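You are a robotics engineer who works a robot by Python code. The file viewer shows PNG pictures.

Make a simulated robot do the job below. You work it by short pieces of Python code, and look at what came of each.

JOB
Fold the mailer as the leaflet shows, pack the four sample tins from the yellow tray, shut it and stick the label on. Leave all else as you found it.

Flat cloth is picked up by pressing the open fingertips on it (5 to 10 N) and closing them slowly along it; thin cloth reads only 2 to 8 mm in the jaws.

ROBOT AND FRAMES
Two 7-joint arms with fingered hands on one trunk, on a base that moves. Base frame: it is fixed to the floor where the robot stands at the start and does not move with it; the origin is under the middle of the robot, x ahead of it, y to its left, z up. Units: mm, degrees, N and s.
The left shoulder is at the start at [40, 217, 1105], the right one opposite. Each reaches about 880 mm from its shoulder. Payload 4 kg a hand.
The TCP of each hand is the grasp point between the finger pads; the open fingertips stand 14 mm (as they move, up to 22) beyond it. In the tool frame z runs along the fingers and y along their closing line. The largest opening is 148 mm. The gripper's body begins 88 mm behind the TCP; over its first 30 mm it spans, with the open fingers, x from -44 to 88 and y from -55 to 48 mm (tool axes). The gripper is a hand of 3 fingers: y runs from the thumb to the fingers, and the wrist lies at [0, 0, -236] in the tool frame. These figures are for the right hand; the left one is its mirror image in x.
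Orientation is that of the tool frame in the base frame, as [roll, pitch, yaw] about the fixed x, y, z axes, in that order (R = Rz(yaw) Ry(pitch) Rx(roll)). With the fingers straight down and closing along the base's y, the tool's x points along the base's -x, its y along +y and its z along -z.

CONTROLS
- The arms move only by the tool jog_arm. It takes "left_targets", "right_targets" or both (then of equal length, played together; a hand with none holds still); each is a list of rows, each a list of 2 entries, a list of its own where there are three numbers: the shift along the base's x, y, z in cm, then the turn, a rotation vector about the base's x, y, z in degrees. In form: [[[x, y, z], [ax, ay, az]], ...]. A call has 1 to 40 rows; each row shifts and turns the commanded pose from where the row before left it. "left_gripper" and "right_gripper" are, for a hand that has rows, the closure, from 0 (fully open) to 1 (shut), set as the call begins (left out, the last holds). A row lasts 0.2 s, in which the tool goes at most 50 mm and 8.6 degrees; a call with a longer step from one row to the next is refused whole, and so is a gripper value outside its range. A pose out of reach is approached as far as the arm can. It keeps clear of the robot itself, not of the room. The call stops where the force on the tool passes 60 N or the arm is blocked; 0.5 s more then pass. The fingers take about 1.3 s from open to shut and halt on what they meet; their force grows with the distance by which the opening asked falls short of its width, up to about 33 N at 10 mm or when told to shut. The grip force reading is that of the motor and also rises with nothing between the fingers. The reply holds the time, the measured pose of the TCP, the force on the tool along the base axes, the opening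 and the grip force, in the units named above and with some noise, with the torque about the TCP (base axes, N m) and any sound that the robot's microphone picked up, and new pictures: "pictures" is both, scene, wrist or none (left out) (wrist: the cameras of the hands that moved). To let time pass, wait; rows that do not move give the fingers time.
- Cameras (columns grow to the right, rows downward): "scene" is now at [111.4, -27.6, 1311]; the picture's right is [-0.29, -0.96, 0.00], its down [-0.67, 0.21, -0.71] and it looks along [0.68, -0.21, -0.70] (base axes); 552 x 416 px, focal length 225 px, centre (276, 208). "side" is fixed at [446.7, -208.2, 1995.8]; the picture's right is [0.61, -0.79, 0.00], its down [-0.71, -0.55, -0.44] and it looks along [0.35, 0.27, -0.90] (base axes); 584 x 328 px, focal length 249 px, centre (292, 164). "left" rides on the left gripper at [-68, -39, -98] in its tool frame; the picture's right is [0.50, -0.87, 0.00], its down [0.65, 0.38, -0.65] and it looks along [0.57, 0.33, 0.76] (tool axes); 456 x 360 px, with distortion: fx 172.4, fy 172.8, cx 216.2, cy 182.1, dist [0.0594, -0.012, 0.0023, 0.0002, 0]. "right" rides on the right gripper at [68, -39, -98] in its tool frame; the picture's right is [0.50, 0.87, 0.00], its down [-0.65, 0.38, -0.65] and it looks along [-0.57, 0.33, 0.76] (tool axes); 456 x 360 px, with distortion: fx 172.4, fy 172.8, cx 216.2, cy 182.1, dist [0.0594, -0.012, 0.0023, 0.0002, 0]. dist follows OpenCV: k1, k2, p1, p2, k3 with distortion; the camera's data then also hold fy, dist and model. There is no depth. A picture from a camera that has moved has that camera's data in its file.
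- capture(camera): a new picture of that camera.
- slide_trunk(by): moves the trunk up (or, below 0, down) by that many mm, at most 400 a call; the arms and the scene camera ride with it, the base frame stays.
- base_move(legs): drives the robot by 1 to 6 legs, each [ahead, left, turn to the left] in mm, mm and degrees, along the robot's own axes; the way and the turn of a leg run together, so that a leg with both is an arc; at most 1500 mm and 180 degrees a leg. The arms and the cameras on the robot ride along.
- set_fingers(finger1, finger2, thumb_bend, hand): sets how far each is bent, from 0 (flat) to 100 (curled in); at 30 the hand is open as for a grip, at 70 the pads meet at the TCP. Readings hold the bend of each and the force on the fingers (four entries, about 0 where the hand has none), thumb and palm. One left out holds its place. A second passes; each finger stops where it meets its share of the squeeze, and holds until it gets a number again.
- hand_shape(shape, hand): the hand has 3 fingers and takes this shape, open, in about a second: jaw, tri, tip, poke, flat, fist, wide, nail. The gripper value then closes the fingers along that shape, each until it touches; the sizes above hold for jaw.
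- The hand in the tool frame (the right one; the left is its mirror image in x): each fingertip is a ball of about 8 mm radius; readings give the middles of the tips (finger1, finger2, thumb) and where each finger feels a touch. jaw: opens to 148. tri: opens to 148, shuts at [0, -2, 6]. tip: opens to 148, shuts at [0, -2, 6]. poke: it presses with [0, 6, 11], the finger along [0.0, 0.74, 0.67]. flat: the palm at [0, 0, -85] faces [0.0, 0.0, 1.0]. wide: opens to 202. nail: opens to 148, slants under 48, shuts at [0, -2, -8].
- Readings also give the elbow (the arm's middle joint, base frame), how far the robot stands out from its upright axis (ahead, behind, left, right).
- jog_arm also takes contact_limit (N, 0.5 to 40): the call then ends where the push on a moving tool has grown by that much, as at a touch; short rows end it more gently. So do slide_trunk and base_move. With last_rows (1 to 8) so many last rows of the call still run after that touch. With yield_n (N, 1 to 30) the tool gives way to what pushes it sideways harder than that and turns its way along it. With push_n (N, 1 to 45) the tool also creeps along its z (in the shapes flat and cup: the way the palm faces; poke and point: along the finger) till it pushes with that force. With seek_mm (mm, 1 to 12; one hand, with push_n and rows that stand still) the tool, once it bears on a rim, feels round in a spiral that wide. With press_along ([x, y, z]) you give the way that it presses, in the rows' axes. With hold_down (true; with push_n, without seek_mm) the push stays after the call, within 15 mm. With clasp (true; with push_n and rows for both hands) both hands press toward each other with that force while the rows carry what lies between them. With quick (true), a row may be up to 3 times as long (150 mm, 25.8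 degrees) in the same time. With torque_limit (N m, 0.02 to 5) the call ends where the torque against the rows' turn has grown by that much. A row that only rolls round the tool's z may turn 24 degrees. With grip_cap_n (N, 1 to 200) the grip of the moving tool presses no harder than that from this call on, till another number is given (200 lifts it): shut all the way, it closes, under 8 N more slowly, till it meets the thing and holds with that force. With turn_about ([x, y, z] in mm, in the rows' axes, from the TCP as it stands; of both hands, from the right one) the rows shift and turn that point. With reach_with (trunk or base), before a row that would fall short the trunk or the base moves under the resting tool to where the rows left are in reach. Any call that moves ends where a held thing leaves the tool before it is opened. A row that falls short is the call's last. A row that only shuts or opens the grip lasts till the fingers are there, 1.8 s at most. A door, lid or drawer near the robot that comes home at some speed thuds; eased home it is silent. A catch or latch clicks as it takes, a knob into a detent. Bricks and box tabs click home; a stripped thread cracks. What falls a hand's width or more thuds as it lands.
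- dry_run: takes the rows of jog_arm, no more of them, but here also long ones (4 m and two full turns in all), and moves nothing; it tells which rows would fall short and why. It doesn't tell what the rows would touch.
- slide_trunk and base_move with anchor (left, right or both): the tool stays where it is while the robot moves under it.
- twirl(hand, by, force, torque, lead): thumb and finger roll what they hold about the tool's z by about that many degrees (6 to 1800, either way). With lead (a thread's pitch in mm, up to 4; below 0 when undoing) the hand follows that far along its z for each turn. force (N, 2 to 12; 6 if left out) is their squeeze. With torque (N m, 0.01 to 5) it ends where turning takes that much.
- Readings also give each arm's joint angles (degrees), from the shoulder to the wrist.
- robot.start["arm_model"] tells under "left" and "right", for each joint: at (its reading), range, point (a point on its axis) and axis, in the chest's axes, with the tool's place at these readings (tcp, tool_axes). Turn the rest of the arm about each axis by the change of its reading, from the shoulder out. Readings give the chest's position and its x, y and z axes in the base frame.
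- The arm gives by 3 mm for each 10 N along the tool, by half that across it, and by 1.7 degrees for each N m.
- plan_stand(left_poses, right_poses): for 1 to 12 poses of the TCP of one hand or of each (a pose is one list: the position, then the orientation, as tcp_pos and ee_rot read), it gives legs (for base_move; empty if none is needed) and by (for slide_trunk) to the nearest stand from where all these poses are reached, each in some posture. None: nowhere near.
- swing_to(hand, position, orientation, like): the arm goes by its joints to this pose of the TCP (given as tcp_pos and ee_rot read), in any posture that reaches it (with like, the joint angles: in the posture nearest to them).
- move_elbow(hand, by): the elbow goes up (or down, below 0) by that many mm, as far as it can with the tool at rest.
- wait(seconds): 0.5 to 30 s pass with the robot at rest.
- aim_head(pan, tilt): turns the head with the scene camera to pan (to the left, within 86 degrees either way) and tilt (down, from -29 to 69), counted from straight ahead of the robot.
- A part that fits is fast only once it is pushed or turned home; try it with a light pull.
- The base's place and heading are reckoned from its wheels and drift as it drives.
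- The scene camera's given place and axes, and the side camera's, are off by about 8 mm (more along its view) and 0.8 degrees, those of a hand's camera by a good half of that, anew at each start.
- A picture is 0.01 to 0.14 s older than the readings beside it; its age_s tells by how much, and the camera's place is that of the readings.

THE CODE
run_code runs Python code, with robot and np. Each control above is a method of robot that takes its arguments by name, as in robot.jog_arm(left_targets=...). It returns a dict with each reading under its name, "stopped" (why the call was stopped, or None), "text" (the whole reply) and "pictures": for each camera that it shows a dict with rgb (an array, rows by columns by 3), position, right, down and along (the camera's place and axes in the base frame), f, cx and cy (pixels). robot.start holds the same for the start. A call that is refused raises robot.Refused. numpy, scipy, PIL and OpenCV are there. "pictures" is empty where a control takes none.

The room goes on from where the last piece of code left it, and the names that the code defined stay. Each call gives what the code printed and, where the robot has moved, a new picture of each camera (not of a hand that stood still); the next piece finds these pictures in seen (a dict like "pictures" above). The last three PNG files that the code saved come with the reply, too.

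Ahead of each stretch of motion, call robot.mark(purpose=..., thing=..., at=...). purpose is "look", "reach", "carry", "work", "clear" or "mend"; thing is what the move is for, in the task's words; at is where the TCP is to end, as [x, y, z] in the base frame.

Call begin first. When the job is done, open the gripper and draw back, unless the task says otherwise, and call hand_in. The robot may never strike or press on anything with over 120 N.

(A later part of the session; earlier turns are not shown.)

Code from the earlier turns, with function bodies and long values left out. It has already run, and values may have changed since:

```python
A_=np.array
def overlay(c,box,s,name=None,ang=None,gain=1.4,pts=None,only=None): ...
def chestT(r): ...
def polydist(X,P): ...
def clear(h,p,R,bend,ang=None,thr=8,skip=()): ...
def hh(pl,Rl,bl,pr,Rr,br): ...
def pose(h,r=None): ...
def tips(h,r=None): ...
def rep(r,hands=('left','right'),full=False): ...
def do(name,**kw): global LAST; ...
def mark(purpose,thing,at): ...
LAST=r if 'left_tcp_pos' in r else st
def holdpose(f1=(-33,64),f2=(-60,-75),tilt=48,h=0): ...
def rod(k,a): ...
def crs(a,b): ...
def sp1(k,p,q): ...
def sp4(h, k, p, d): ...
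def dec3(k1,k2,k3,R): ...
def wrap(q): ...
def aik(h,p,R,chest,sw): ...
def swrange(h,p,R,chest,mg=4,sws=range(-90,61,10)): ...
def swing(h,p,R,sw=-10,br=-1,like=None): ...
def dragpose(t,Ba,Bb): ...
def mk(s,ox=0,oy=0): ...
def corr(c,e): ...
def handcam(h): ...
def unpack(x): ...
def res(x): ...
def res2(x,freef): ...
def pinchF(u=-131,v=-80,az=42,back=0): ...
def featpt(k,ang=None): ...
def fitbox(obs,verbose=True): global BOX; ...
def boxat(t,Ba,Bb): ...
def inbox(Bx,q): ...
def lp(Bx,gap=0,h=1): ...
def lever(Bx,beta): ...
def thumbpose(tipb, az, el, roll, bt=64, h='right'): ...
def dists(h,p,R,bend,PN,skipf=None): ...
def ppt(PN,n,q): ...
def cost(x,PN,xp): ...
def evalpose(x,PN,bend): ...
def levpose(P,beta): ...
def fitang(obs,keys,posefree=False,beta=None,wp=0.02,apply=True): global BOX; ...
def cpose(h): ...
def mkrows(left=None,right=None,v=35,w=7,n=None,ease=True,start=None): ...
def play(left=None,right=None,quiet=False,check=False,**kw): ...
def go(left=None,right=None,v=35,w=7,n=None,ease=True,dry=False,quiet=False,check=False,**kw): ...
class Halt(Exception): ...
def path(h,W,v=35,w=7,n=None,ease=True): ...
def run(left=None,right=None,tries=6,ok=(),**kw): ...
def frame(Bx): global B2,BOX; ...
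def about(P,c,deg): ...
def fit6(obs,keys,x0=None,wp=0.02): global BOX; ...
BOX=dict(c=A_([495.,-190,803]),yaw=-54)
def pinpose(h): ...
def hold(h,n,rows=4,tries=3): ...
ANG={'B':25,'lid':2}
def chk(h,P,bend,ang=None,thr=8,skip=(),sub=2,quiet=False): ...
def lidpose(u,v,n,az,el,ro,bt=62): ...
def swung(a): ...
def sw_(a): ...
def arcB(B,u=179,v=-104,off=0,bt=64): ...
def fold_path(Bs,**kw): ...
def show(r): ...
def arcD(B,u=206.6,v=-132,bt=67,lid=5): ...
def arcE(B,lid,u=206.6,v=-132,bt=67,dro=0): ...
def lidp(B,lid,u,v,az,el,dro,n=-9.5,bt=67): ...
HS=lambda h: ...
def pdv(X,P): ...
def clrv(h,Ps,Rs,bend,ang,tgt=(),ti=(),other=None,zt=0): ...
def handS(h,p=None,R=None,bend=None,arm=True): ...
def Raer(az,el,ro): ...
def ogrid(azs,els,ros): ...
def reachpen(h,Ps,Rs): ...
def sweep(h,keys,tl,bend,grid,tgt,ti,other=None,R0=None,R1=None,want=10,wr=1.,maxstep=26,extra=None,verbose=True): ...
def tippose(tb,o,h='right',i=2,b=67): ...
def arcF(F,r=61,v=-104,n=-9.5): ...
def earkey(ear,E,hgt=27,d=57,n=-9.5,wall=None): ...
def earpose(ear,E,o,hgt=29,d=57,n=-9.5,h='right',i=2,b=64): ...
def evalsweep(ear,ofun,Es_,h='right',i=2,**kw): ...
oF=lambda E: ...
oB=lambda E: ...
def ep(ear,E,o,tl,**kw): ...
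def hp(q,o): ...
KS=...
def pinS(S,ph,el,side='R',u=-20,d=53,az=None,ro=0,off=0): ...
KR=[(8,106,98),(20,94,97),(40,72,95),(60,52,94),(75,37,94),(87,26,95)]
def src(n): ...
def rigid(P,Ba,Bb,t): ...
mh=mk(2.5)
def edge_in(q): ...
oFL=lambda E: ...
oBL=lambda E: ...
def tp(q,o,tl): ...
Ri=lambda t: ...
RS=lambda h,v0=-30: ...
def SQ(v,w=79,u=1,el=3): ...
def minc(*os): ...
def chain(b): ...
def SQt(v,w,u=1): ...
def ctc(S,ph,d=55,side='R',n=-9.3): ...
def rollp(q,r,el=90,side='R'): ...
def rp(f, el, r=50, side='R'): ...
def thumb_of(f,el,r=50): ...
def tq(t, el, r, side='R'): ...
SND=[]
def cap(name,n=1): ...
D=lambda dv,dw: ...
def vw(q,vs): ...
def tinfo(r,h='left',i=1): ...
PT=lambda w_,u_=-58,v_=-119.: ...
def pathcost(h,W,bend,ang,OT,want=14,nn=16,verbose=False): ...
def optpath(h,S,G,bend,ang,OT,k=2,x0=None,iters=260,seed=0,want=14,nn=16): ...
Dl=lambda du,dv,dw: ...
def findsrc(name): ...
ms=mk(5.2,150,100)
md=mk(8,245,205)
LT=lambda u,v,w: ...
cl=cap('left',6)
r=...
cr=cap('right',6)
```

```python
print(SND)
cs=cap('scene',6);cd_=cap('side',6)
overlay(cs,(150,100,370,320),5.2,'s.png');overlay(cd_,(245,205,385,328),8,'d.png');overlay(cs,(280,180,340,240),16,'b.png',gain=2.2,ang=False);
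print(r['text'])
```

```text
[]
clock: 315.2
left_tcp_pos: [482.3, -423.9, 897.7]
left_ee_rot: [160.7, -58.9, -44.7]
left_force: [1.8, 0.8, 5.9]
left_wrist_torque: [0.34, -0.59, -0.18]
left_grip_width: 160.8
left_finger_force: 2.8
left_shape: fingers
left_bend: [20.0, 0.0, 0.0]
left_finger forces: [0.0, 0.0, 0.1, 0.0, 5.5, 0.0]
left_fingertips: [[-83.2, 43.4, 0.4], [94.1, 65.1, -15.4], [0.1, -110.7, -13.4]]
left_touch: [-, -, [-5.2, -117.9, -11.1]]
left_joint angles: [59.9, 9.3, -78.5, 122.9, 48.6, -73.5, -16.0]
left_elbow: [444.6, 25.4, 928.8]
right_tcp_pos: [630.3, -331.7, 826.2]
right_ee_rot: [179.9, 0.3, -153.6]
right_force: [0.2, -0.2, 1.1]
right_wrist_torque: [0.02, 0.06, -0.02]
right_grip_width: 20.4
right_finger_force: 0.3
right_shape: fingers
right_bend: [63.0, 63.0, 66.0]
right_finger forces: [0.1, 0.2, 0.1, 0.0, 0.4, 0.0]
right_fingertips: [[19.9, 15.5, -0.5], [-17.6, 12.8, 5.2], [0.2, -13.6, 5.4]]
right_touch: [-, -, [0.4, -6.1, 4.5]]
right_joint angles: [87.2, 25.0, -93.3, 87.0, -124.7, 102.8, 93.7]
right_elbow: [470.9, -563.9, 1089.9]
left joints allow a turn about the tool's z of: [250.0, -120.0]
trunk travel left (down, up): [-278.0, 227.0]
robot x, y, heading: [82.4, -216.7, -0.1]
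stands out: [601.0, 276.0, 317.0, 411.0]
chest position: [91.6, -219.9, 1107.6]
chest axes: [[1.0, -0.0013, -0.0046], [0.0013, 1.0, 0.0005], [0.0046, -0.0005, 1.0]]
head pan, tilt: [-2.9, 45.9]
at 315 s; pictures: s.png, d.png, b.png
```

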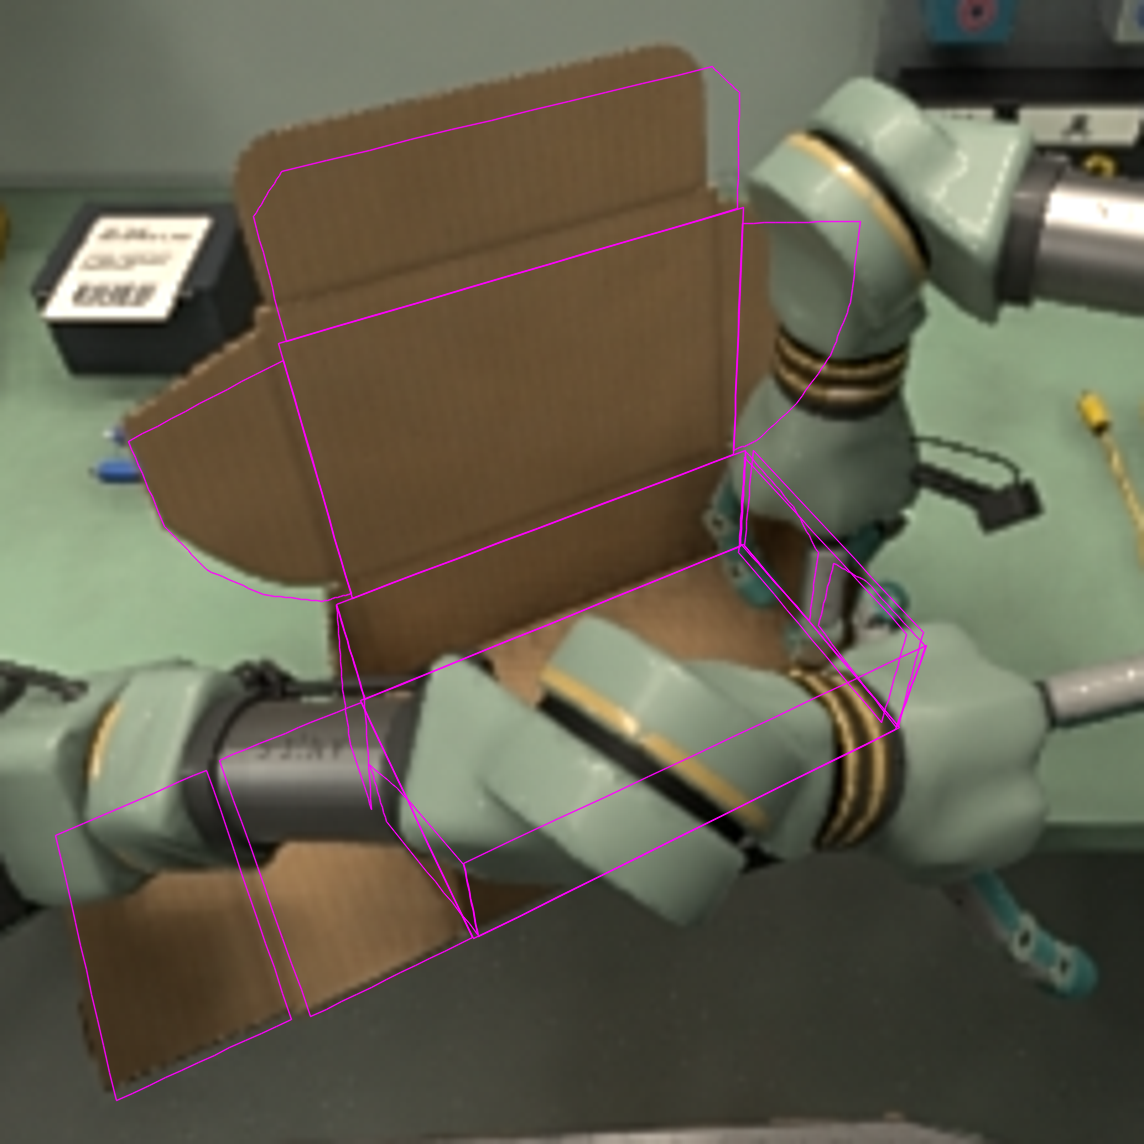

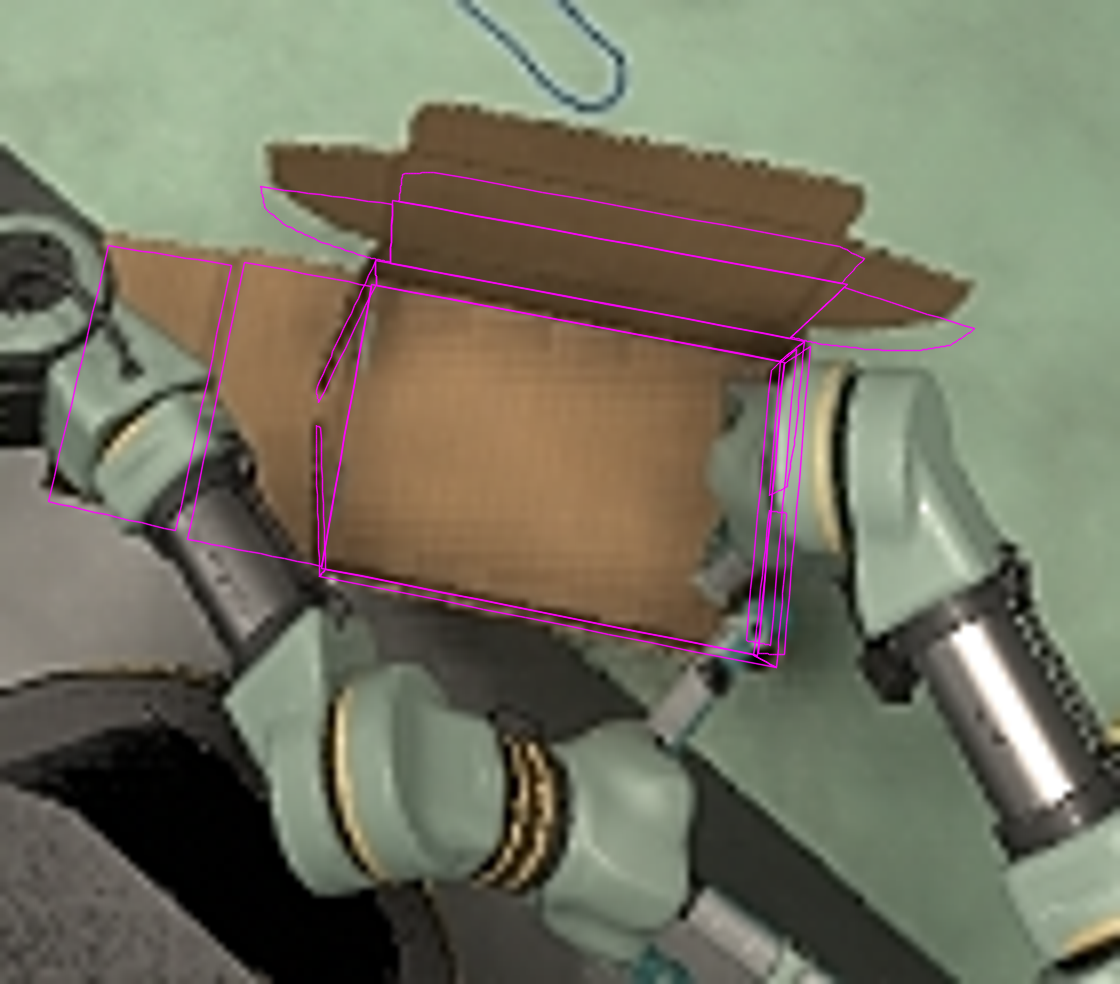

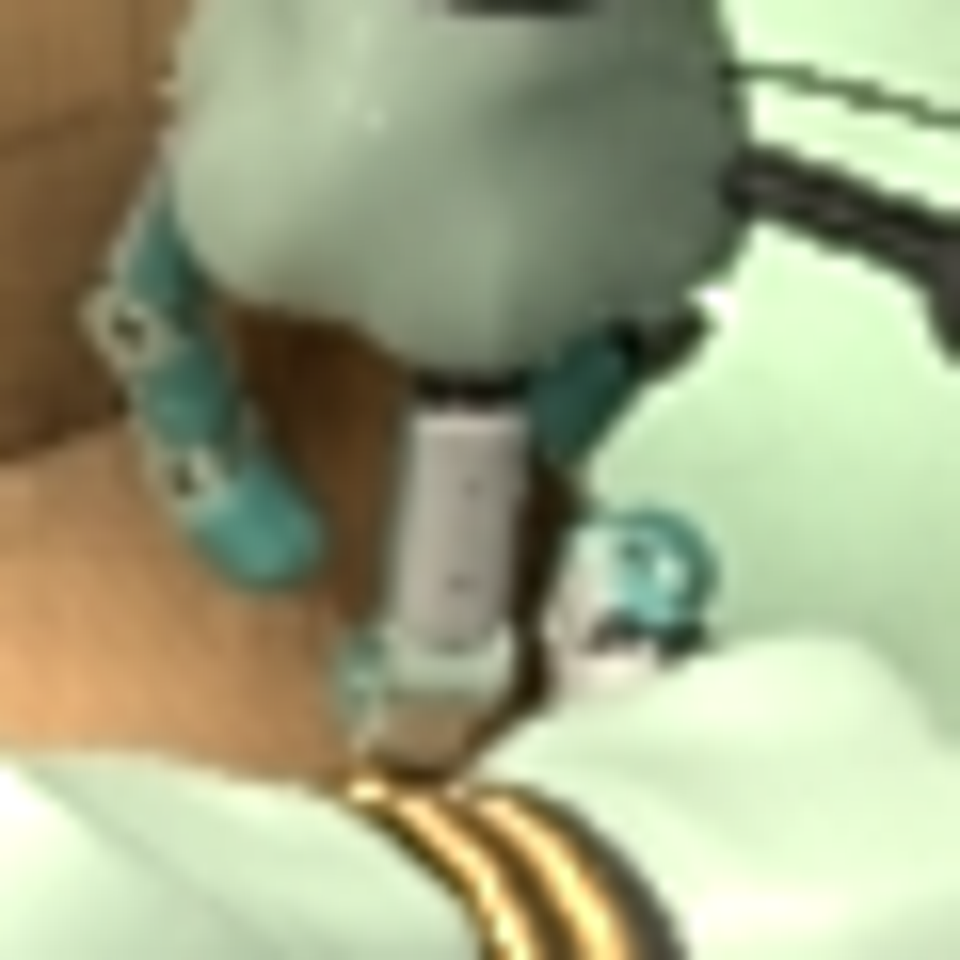

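```python
r=run(left=[LT(-61,-113.5,72),LT(-61,-113.5,66),LT(-61,-113.5,60),LT(-61,-113.5,55),LT(-61,-113.5,53),LT(-61,-113.5,53)]);tinfo(r,i=2);rep(r,['right'])
cr=cap('right',6);cs=cap('scene',4);overlay(cs,(150,100,370,320),5.2,'s.png')
overlay(cr,(145,255,195,300),22,'b.png',gain=2.0,ang=False);overlay(cr,(300,50,400,140),11,'a.png',gain=2.0,ang=False);
```

```text
t 317.1 stopped: None
  left p [480.7, -424.0, 886.7] rot [171.0, -60.7, -53.9] F [-4.9, -3.4, 28.4] T [1.98, -2.88, -0.03] w 162.7 gf 14.8 bend [20.0, 0.0, 2.0] ff [0.0, 0.0, 0.0, 0.0, 29.2, 0.0]
    q [58.4, 8.8, -80.5, 122.7, 43.8, -74.8, -18.3] elbow [439.9, 23.8, 921.6] tips(box) [[-221.6, -91.5, 14.3], [-228.7, -163.9, 178.2], [-58.4, -114.4, 81.6]]
  >> left_touch: [-, -, [-5.1, -120.6, -11.4]]
  >> left joints allow a turn about the tool's z of: [270.0, -110.0]
  >> heard: click, click
   cmd-meas left [  0.5   0.8 -15.8] 7.1
tip [ -58.4 -114.4   81.6] touch [ -51.7 -114.1   75.5] [-0.2, -113.4, -14.0]
t 317.1 stopped: None
  right p [630.0, -333.3, 826.8] rot [-180.0, 0.3, -153.6] F [0.2, -0.3, 0.3] T [-0.03, -0.03, -0.03] w 20.4 gf 0.0 bend [63.0, 63.0, 66.0] ff [0.0, 0.1, 0.0, 0.0, 0.4, 0.1]
    q [87.0, 24.8, -93.4, 86.4, -124.6, 102.7, 93.3] elbow [468.1, -561.2, 1089.5] tips(box) [[-17.3, -100.1, 24.2], [20.2, -103.0, 18.7], [2.3, -129.3, 18.4]]
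  >> left_touch: [-, -, [-5.1, -120.6, -11.4]]
  >> left joints allow a turn about the tool's z of: [270.0, -110.0]
  >> heard: click, click
at 317 s; pictures: scene, left, side, s.png, b.png, a.png
```

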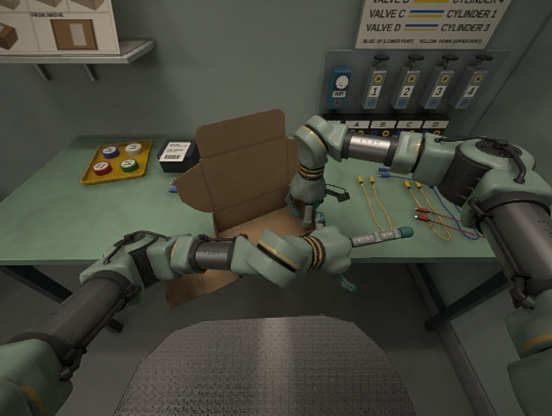

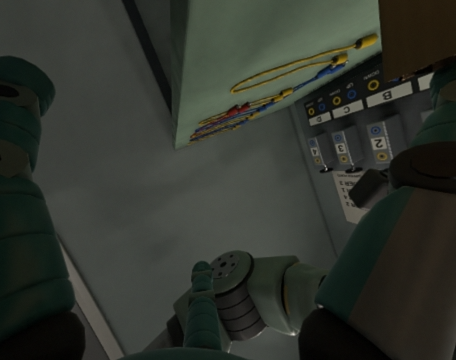

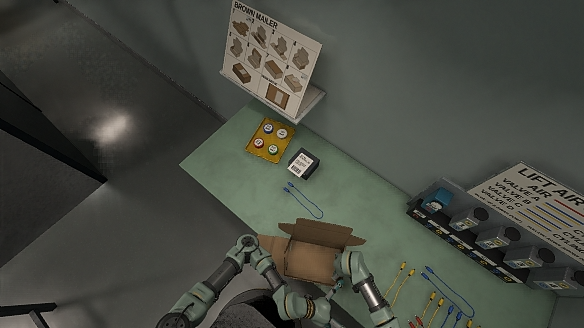

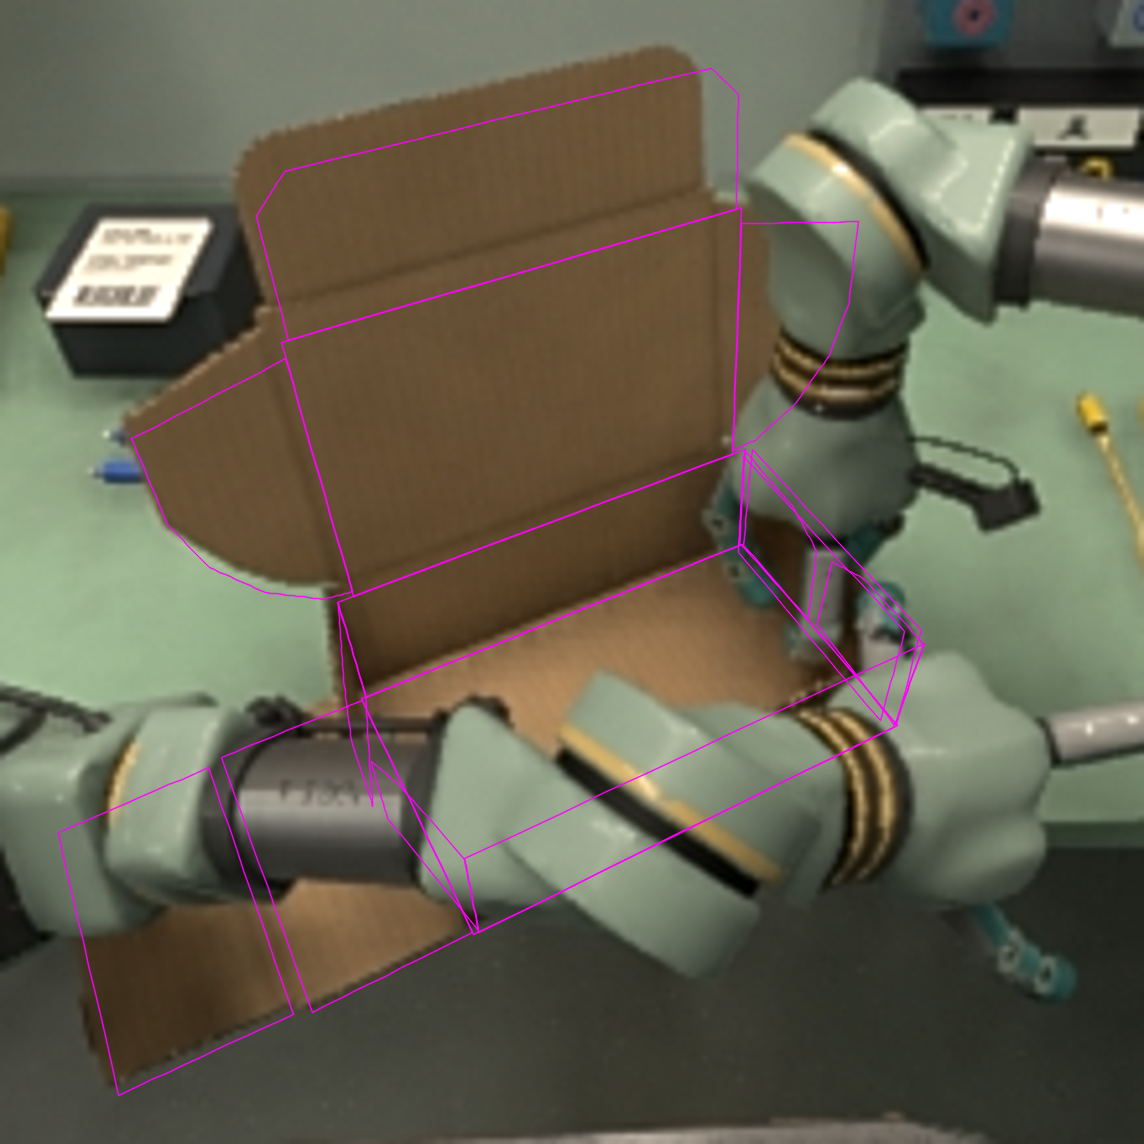

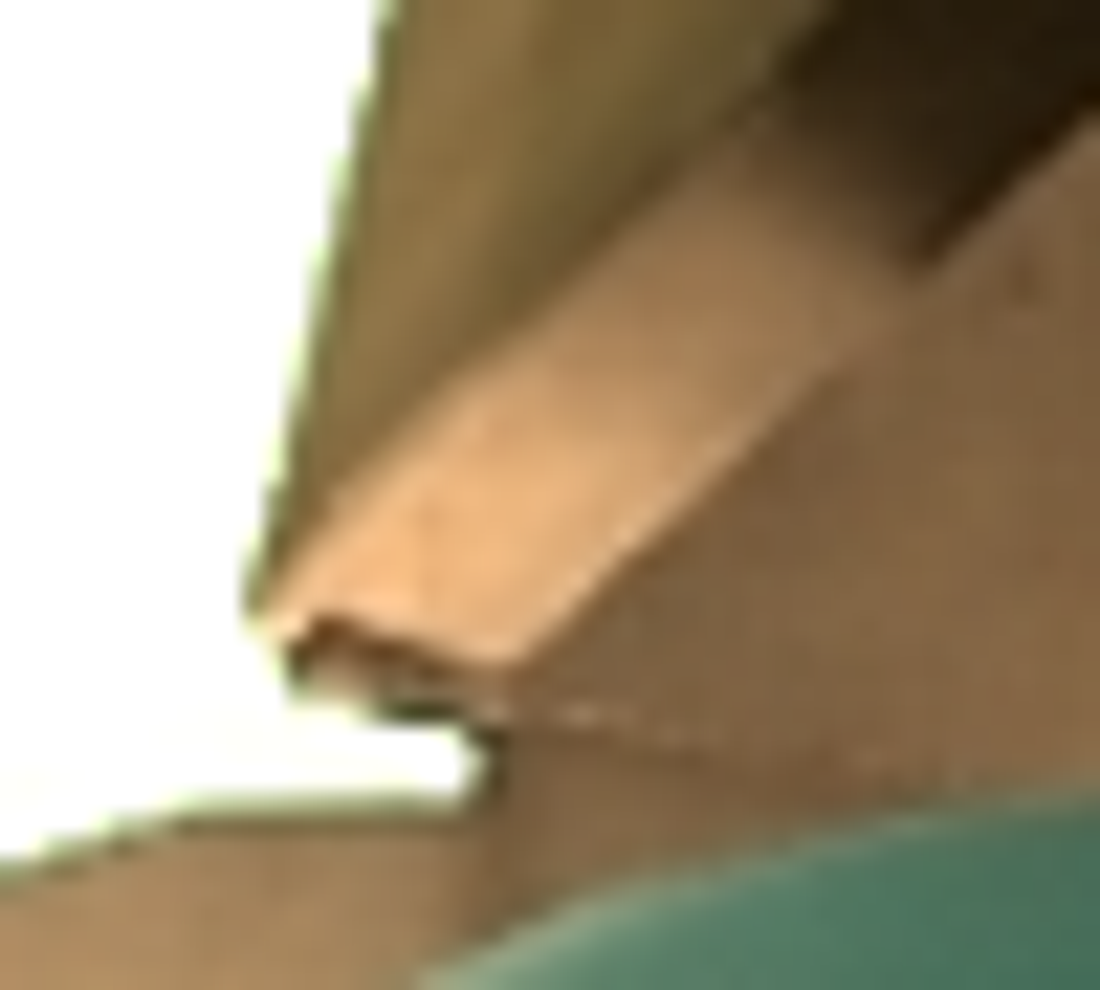

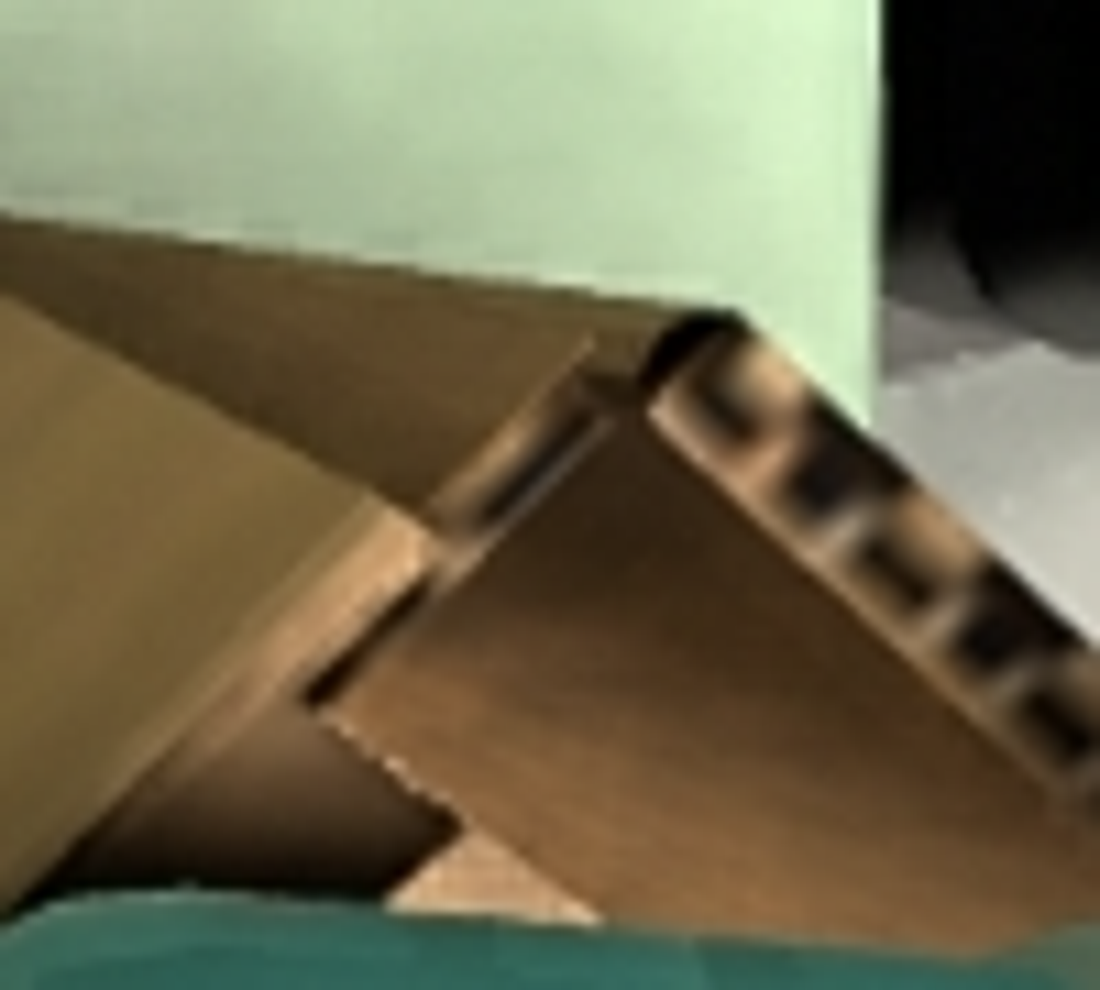

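```python
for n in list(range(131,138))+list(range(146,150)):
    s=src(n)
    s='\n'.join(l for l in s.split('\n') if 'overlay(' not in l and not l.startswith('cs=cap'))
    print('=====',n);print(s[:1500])
cd_=cap('side',6);overlay(cd_,(245,205,385,328),8,'d.png',ang=False);overlay(cr,(0,0,456,360),2.5,'c.png',ang=False,gain=1.7);
```

```text
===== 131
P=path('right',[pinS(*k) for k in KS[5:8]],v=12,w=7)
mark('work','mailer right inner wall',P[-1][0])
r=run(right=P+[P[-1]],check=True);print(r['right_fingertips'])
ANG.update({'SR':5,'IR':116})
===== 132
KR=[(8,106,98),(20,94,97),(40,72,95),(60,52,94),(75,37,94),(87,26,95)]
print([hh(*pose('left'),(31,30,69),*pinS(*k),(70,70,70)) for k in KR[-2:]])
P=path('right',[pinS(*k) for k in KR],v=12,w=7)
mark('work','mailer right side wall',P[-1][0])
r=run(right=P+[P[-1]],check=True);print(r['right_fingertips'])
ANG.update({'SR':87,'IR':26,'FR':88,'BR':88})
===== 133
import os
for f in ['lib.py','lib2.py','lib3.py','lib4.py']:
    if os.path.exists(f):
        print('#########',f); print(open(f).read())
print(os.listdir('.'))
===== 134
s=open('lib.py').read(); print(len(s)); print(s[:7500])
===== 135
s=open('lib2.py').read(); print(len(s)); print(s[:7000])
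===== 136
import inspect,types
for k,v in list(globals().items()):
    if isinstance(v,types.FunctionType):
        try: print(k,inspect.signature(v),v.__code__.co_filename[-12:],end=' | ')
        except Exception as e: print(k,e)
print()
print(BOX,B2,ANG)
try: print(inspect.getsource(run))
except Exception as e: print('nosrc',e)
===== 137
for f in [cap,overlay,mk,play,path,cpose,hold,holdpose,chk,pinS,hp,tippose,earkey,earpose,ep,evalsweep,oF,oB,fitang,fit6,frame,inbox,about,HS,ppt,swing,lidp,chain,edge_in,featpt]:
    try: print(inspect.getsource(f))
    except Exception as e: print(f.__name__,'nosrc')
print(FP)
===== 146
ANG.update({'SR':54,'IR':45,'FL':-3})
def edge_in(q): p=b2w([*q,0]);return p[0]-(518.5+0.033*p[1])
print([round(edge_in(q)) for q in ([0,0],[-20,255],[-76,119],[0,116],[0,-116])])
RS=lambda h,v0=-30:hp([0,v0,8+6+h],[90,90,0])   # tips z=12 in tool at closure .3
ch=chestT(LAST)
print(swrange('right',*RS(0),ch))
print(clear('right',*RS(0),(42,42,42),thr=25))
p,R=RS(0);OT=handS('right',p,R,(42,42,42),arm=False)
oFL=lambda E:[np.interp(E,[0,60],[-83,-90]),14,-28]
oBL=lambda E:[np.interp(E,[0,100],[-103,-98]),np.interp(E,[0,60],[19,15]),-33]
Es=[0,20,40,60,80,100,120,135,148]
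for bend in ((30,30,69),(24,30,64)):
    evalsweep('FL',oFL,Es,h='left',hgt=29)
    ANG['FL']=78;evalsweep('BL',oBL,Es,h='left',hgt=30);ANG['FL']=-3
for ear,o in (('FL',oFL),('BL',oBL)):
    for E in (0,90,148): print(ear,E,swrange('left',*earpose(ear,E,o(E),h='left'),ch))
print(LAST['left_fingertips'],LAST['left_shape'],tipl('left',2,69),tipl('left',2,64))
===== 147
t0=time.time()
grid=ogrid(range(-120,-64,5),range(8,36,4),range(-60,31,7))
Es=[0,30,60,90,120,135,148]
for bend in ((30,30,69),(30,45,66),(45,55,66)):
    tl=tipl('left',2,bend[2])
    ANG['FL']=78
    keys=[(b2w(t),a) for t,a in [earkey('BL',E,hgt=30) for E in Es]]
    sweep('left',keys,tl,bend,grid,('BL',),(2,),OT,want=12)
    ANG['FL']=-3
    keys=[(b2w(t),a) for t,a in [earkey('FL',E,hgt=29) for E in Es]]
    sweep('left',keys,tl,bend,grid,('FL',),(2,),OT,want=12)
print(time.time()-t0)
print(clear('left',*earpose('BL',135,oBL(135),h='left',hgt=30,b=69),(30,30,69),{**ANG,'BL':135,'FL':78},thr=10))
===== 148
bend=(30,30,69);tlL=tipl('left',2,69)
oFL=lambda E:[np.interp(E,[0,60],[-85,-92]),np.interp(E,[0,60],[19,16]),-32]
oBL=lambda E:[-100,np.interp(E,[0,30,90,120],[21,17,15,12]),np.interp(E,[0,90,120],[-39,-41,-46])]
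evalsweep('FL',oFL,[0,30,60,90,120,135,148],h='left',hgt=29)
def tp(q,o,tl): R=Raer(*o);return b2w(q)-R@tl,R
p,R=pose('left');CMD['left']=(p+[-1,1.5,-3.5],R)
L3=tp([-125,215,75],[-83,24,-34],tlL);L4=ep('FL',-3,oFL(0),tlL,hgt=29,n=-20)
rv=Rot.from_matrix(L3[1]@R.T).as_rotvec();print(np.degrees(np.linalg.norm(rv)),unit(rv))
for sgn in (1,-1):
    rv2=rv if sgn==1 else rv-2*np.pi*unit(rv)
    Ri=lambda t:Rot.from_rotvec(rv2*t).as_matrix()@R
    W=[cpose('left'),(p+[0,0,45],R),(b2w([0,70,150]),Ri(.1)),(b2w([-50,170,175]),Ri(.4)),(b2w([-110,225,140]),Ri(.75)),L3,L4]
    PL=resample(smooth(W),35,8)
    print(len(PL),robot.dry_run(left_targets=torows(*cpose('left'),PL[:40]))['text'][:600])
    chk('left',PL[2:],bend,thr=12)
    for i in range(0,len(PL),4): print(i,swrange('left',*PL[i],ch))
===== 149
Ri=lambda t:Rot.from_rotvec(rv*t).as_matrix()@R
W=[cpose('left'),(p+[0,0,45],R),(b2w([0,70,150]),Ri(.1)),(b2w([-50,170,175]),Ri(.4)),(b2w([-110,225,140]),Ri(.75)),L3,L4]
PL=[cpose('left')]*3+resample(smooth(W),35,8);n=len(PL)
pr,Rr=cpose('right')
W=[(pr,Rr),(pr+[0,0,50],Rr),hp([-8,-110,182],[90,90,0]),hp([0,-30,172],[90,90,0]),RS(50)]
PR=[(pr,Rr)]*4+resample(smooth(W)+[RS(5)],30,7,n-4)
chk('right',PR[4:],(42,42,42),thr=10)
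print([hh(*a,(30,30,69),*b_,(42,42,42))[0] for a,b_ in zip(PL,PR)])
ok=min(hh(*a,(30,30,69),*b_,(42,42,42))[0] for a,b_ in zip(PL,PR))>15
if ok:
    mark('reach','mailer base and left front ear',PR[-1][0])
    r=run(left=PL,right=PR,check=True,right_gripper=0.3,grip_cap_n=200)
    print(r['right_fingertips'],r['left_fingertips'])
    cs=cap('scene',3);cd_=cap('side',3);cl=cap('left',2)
at 317 s; pictures: d.png, c.png
```

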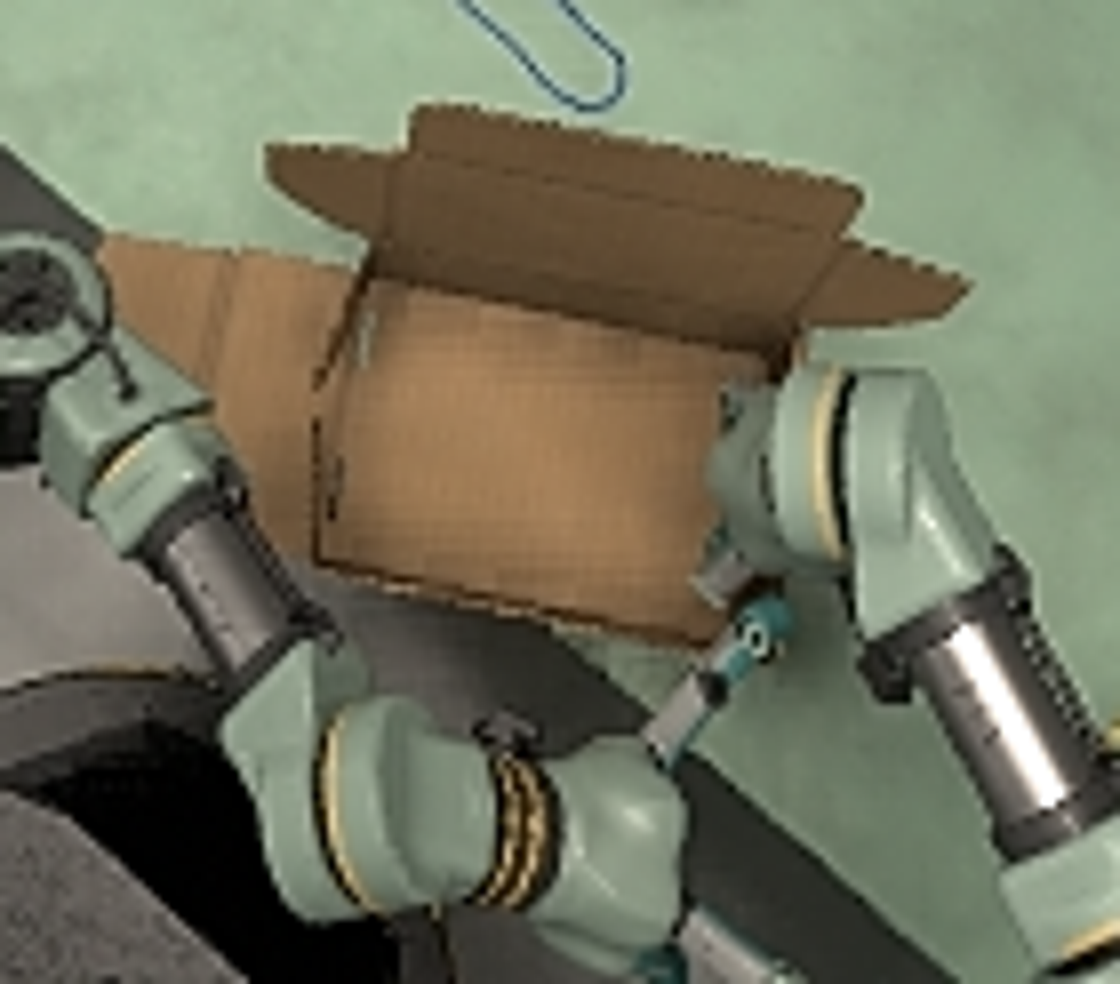

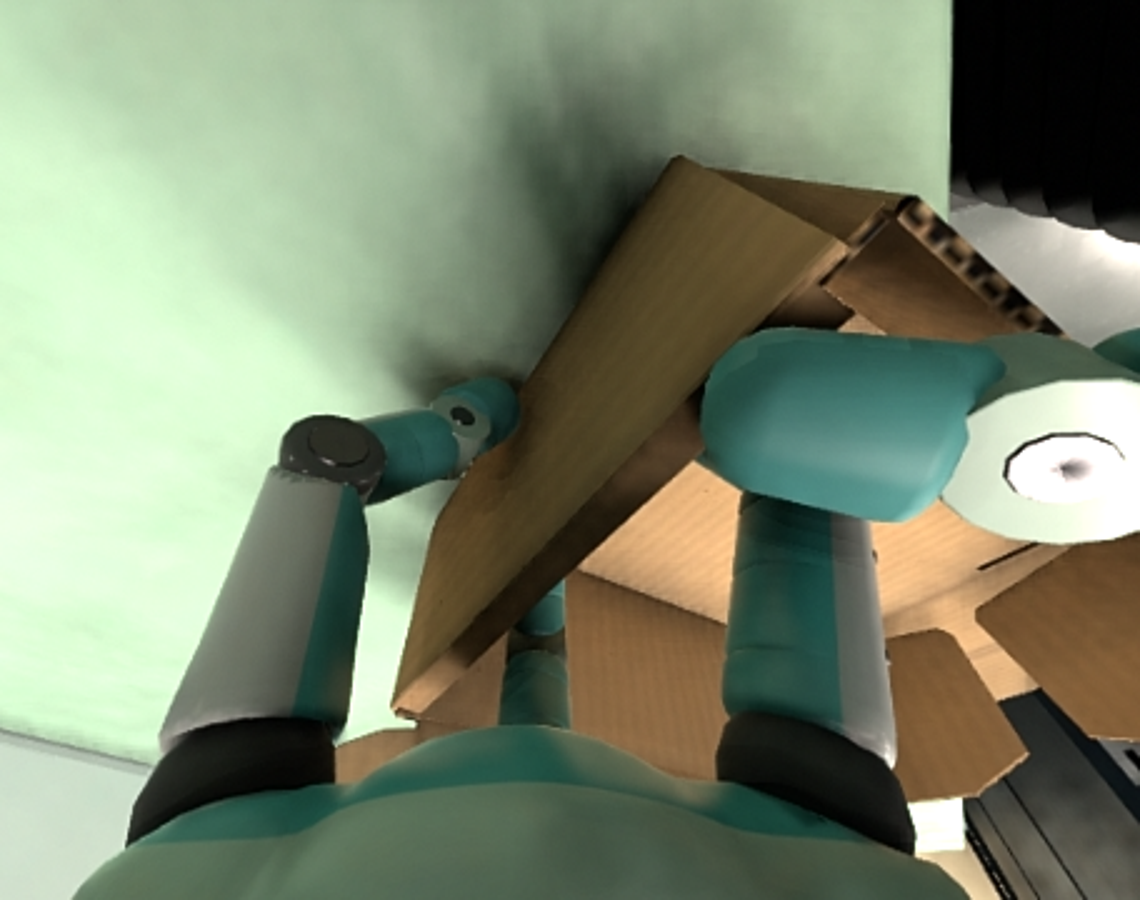

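```python
obs=[(cr,mh,{'C_FR':(680,157),'St_FR':(842,247),'St_BR':(395,708),'C_BR':(441,514),'Ft_R':(912,203)}),
     (cs,ms,{'I_FL':(112,1086),'Df_L':(122,418),'T_R':(672,46),'Lf_L':(258,310),'Lf_R':(712,189),'Lh_L':(333,588)}),
     (cd_,md,{'I_BL':(106,232),'Df_L':(265,146),'Df_R':(972,285),'St_BL':(240,250),'Ft_L':(315,563),'T_L':(424,103),'T_R':(850,183)})]
x=fitang(obs,['F','B','lid','SL','DR','DL'],posefree=True);frame(BOX);print(BOX)
ANG.update({'SR':90,'IR':180,'FR':90,'BR':90,'FL':79,'BL':74,'SL':0,'IL':0})
print(KS,KR)
ch=chestT(LAST)
for k in list(KS)+list(KR)[1::2]:
    P_=pinS(*k,side='L');print(k,P_[0].round(),swrange('left',*P_,ch))
for f,el in [((247,92),72),((178,104),58),((75,109),46.5)]:
    print(f,swrange('left',*rp(f,el,side='L'),ch))
print('clamp',swrange('left',*hp([0,116,18],[-90,90,0]),ch))
tlr=A_([0,-111.5,-14])
for o in ([97,28,-79],[90,28,-85],[80,28,-80],[70,25,-80]):
    P_=tp([-61,113.5,82],o,tlr);print(o,P_[0].round(),(P_[0]-236*P_[1][:,2]).round(),swrange('right',*P_,ch))
print(LAST['left_joint angles'],LAST['right_joint angles'])
overlay(cd_,(245,205,385,328),8,'d.png');
```

```text
{'F': 85.5, 'B': 82.2, 'lid': 0.1, 'SL': 0.3, 'DR': 3.2, 'DL': 3.0} dpose [-0.1  2.7 -0.7  0. ] rms 1.07
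{'c': array([ 575.9, -228.3,  803. ]), 'yaw': np.float64(25.904395521010393)}
[(0, 0, 0), (0, 3, 15), (1, 10, 30), (3, 25, 45), (5, 45, 60), (7, 70, 72), (7, 95, 86), (5, 116, 98), (20, 100, 98), (40, 75, 95), (60, 55, 93), (75, 40, 93), (86, 29, 93)] [(8, 106, 98), (20, 94, 97), (40, 72, 95), (60, 52, 94), (75, 37, 94), (87, 26, 95)]
(0, 0, 0) [444.  -2. 806.] + ###############3  - ########555####3 [-20, 45, 0, 110, -60, 59, 68] [-19, 38, 7, 110, 146, -67, -70]
(0, 3, 15) [444.  -3. 810.] + ##############33  - ###########5##33 [-20, 50, 4, 121, -81, 55, 95] [-19, 42, 10, 121, 126, -66, -48]
(1, 10, 30) [445.  -5. 821.] + 6############333  - 6###########5333 [-14, 56, 3, 130, -104, 60, 122] [-13, 48, 8, 130, 111, -72, -22]
(3, 25, 45) [449. -12. 840.] + ..5#########3333  - ..##########3333 [6, 63, -11, 137, -120, 75, 142] [6, 63, -11, 137, 102, -75, 4]
(5, 45, 60) [455. -25. 860.] + ...5######777333  - ...6########3333 [41, 62, -40, 139, -129, 95, 154] [55, 67, -58, 139, 103, -82, 28]
(7, 70, 72) [466. -48. 875.] + .....####7777333  - .....########333 [63, 52, -56, 136, -135, 113, 157] [89, 56, -90, 136, 109, -86, 41]
(7, 95, 86) [477. -71. 876.] + ......5##7777777  - ......########33 [81, 41, -77, 127, -133, 119, 161] [101, 41, -103, 127, 119, -92, 49]
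(5, 116, 98) [485. -87. 867.] + .......5##777777  - .......########3 [89, 31, -90, 118, -128, 120, 162] [106, 28, -112, 118, 128, -94, 49]
(20, 100, 98) [487. -91. 887.] + .......5###77773  - .......########3 [92, 30, -89, 117, -126, 122, 162] [108, 28, -111, 117, 131, -95, 49]
(40, 75, 95) [ 491. -100.  912.] + .......####77773  - .......########3 [95, 31, -88, 117, -123, 119, 162] [111, 28, -110, 117, 133, -94, 47]
(60, 55, 93) [ 500. -119.  929.] + .......####77773  - .......########3 [96, 29, -87, 115, -121, 118, 163] [113, 27, -108, 115, 135, -93, 46]
(75, 40, 93) [ 509. -136.  937.] + .......####777##  - .......######### [105, 25, -97, 111, -110, 106, 167] [113, 24, -107, 111, 137, -94, 46]
(86, 29, 93) [ 515. -149.  939.] + .......####777##  - .......######### [105, 23, -96, 109, -110, 107, 166] [112, 22, -106, 109, 137, -95, 46]
(20, 94, 97) [485. -86. 889.] + .......###777773  - .......########3 [83, 31, -78, 119, -139, 136, 153] [109, 29, -111, 119, 131, -94, 49]
(60, 52, 94) [ 499. -116.  930.] + .......####77773  - .......########3 [97, 28, -87, 114, -121, 120, 162] [113, 26, -108, 114, 136, -95, 47]
(87, 26, 95) [ 515. -149.  940.] + .......#####7###  - .......5######## [112, 21, -106, 107, -101, 98, 167] [119, 18, -115, 107, 140, -87, 39]
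(247, 92) + .....#######3333  - .....#######3333 [73, 67, -67, 135, -120, 99, 153] [73, 67, -67, 135, 120, -99, 33]
(178, 104) + ...5######777333  - ...#########3333 [56, 59, -49, 135, -124, 93, 157] [56, 59, -49, 135, 111, -93, 32]
(75, 109) + .655###7777##333  - .6###########333 [51, 44, -46, 130, -135, 89, 161] [60, 48, -59, 130, 94, -77, 33]
clamp + ......5###777777  - ......#########3 [77, 28, -81, 111, -140, 119, 157] [93, 28, -103, 111, 117, -94, 47]
[97, 28, -79] [ 367. -194.  897.] [ 481. -368. 1008.] + .#############33  - .5#########55#33 [58, 36, -69, 122, -85, 71, 30] [58, 36, -69, 122, 134, -71, -111]
[90, 28, -85] [ 364. -186.  887.] [ 455. -374.  998.] + .#############33  - .###########5#33 [55, 38, -69, 127, -91, 63, 34] [55, 38, -69, 127, 123, -63, -111]
[80, 28, -80] [ 360. -162.  896.] [ 417. -363. 1006.] + 5#############33  - ##############33 [56, 37, -71, 134, -106, 55, 64] [56, 37, -71, 134, 103, -55, -87]
[70, 25, -80] [ 360. -143.  897.] [ 382. -356.  996.] + 5##########5##33  - ##############33 [54, 36, -74, 140, -127, 49, 87] [54, 36, -74, 140, 78, -49, -67]
[58.4, 8.8, -80.5, 122.7, 43.8, -74.8, -18.3] [87.0, 24.8, -93.4, 86.4, -124.6, 102.7, 93.3]
at 317 s; pictures: d.png
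```

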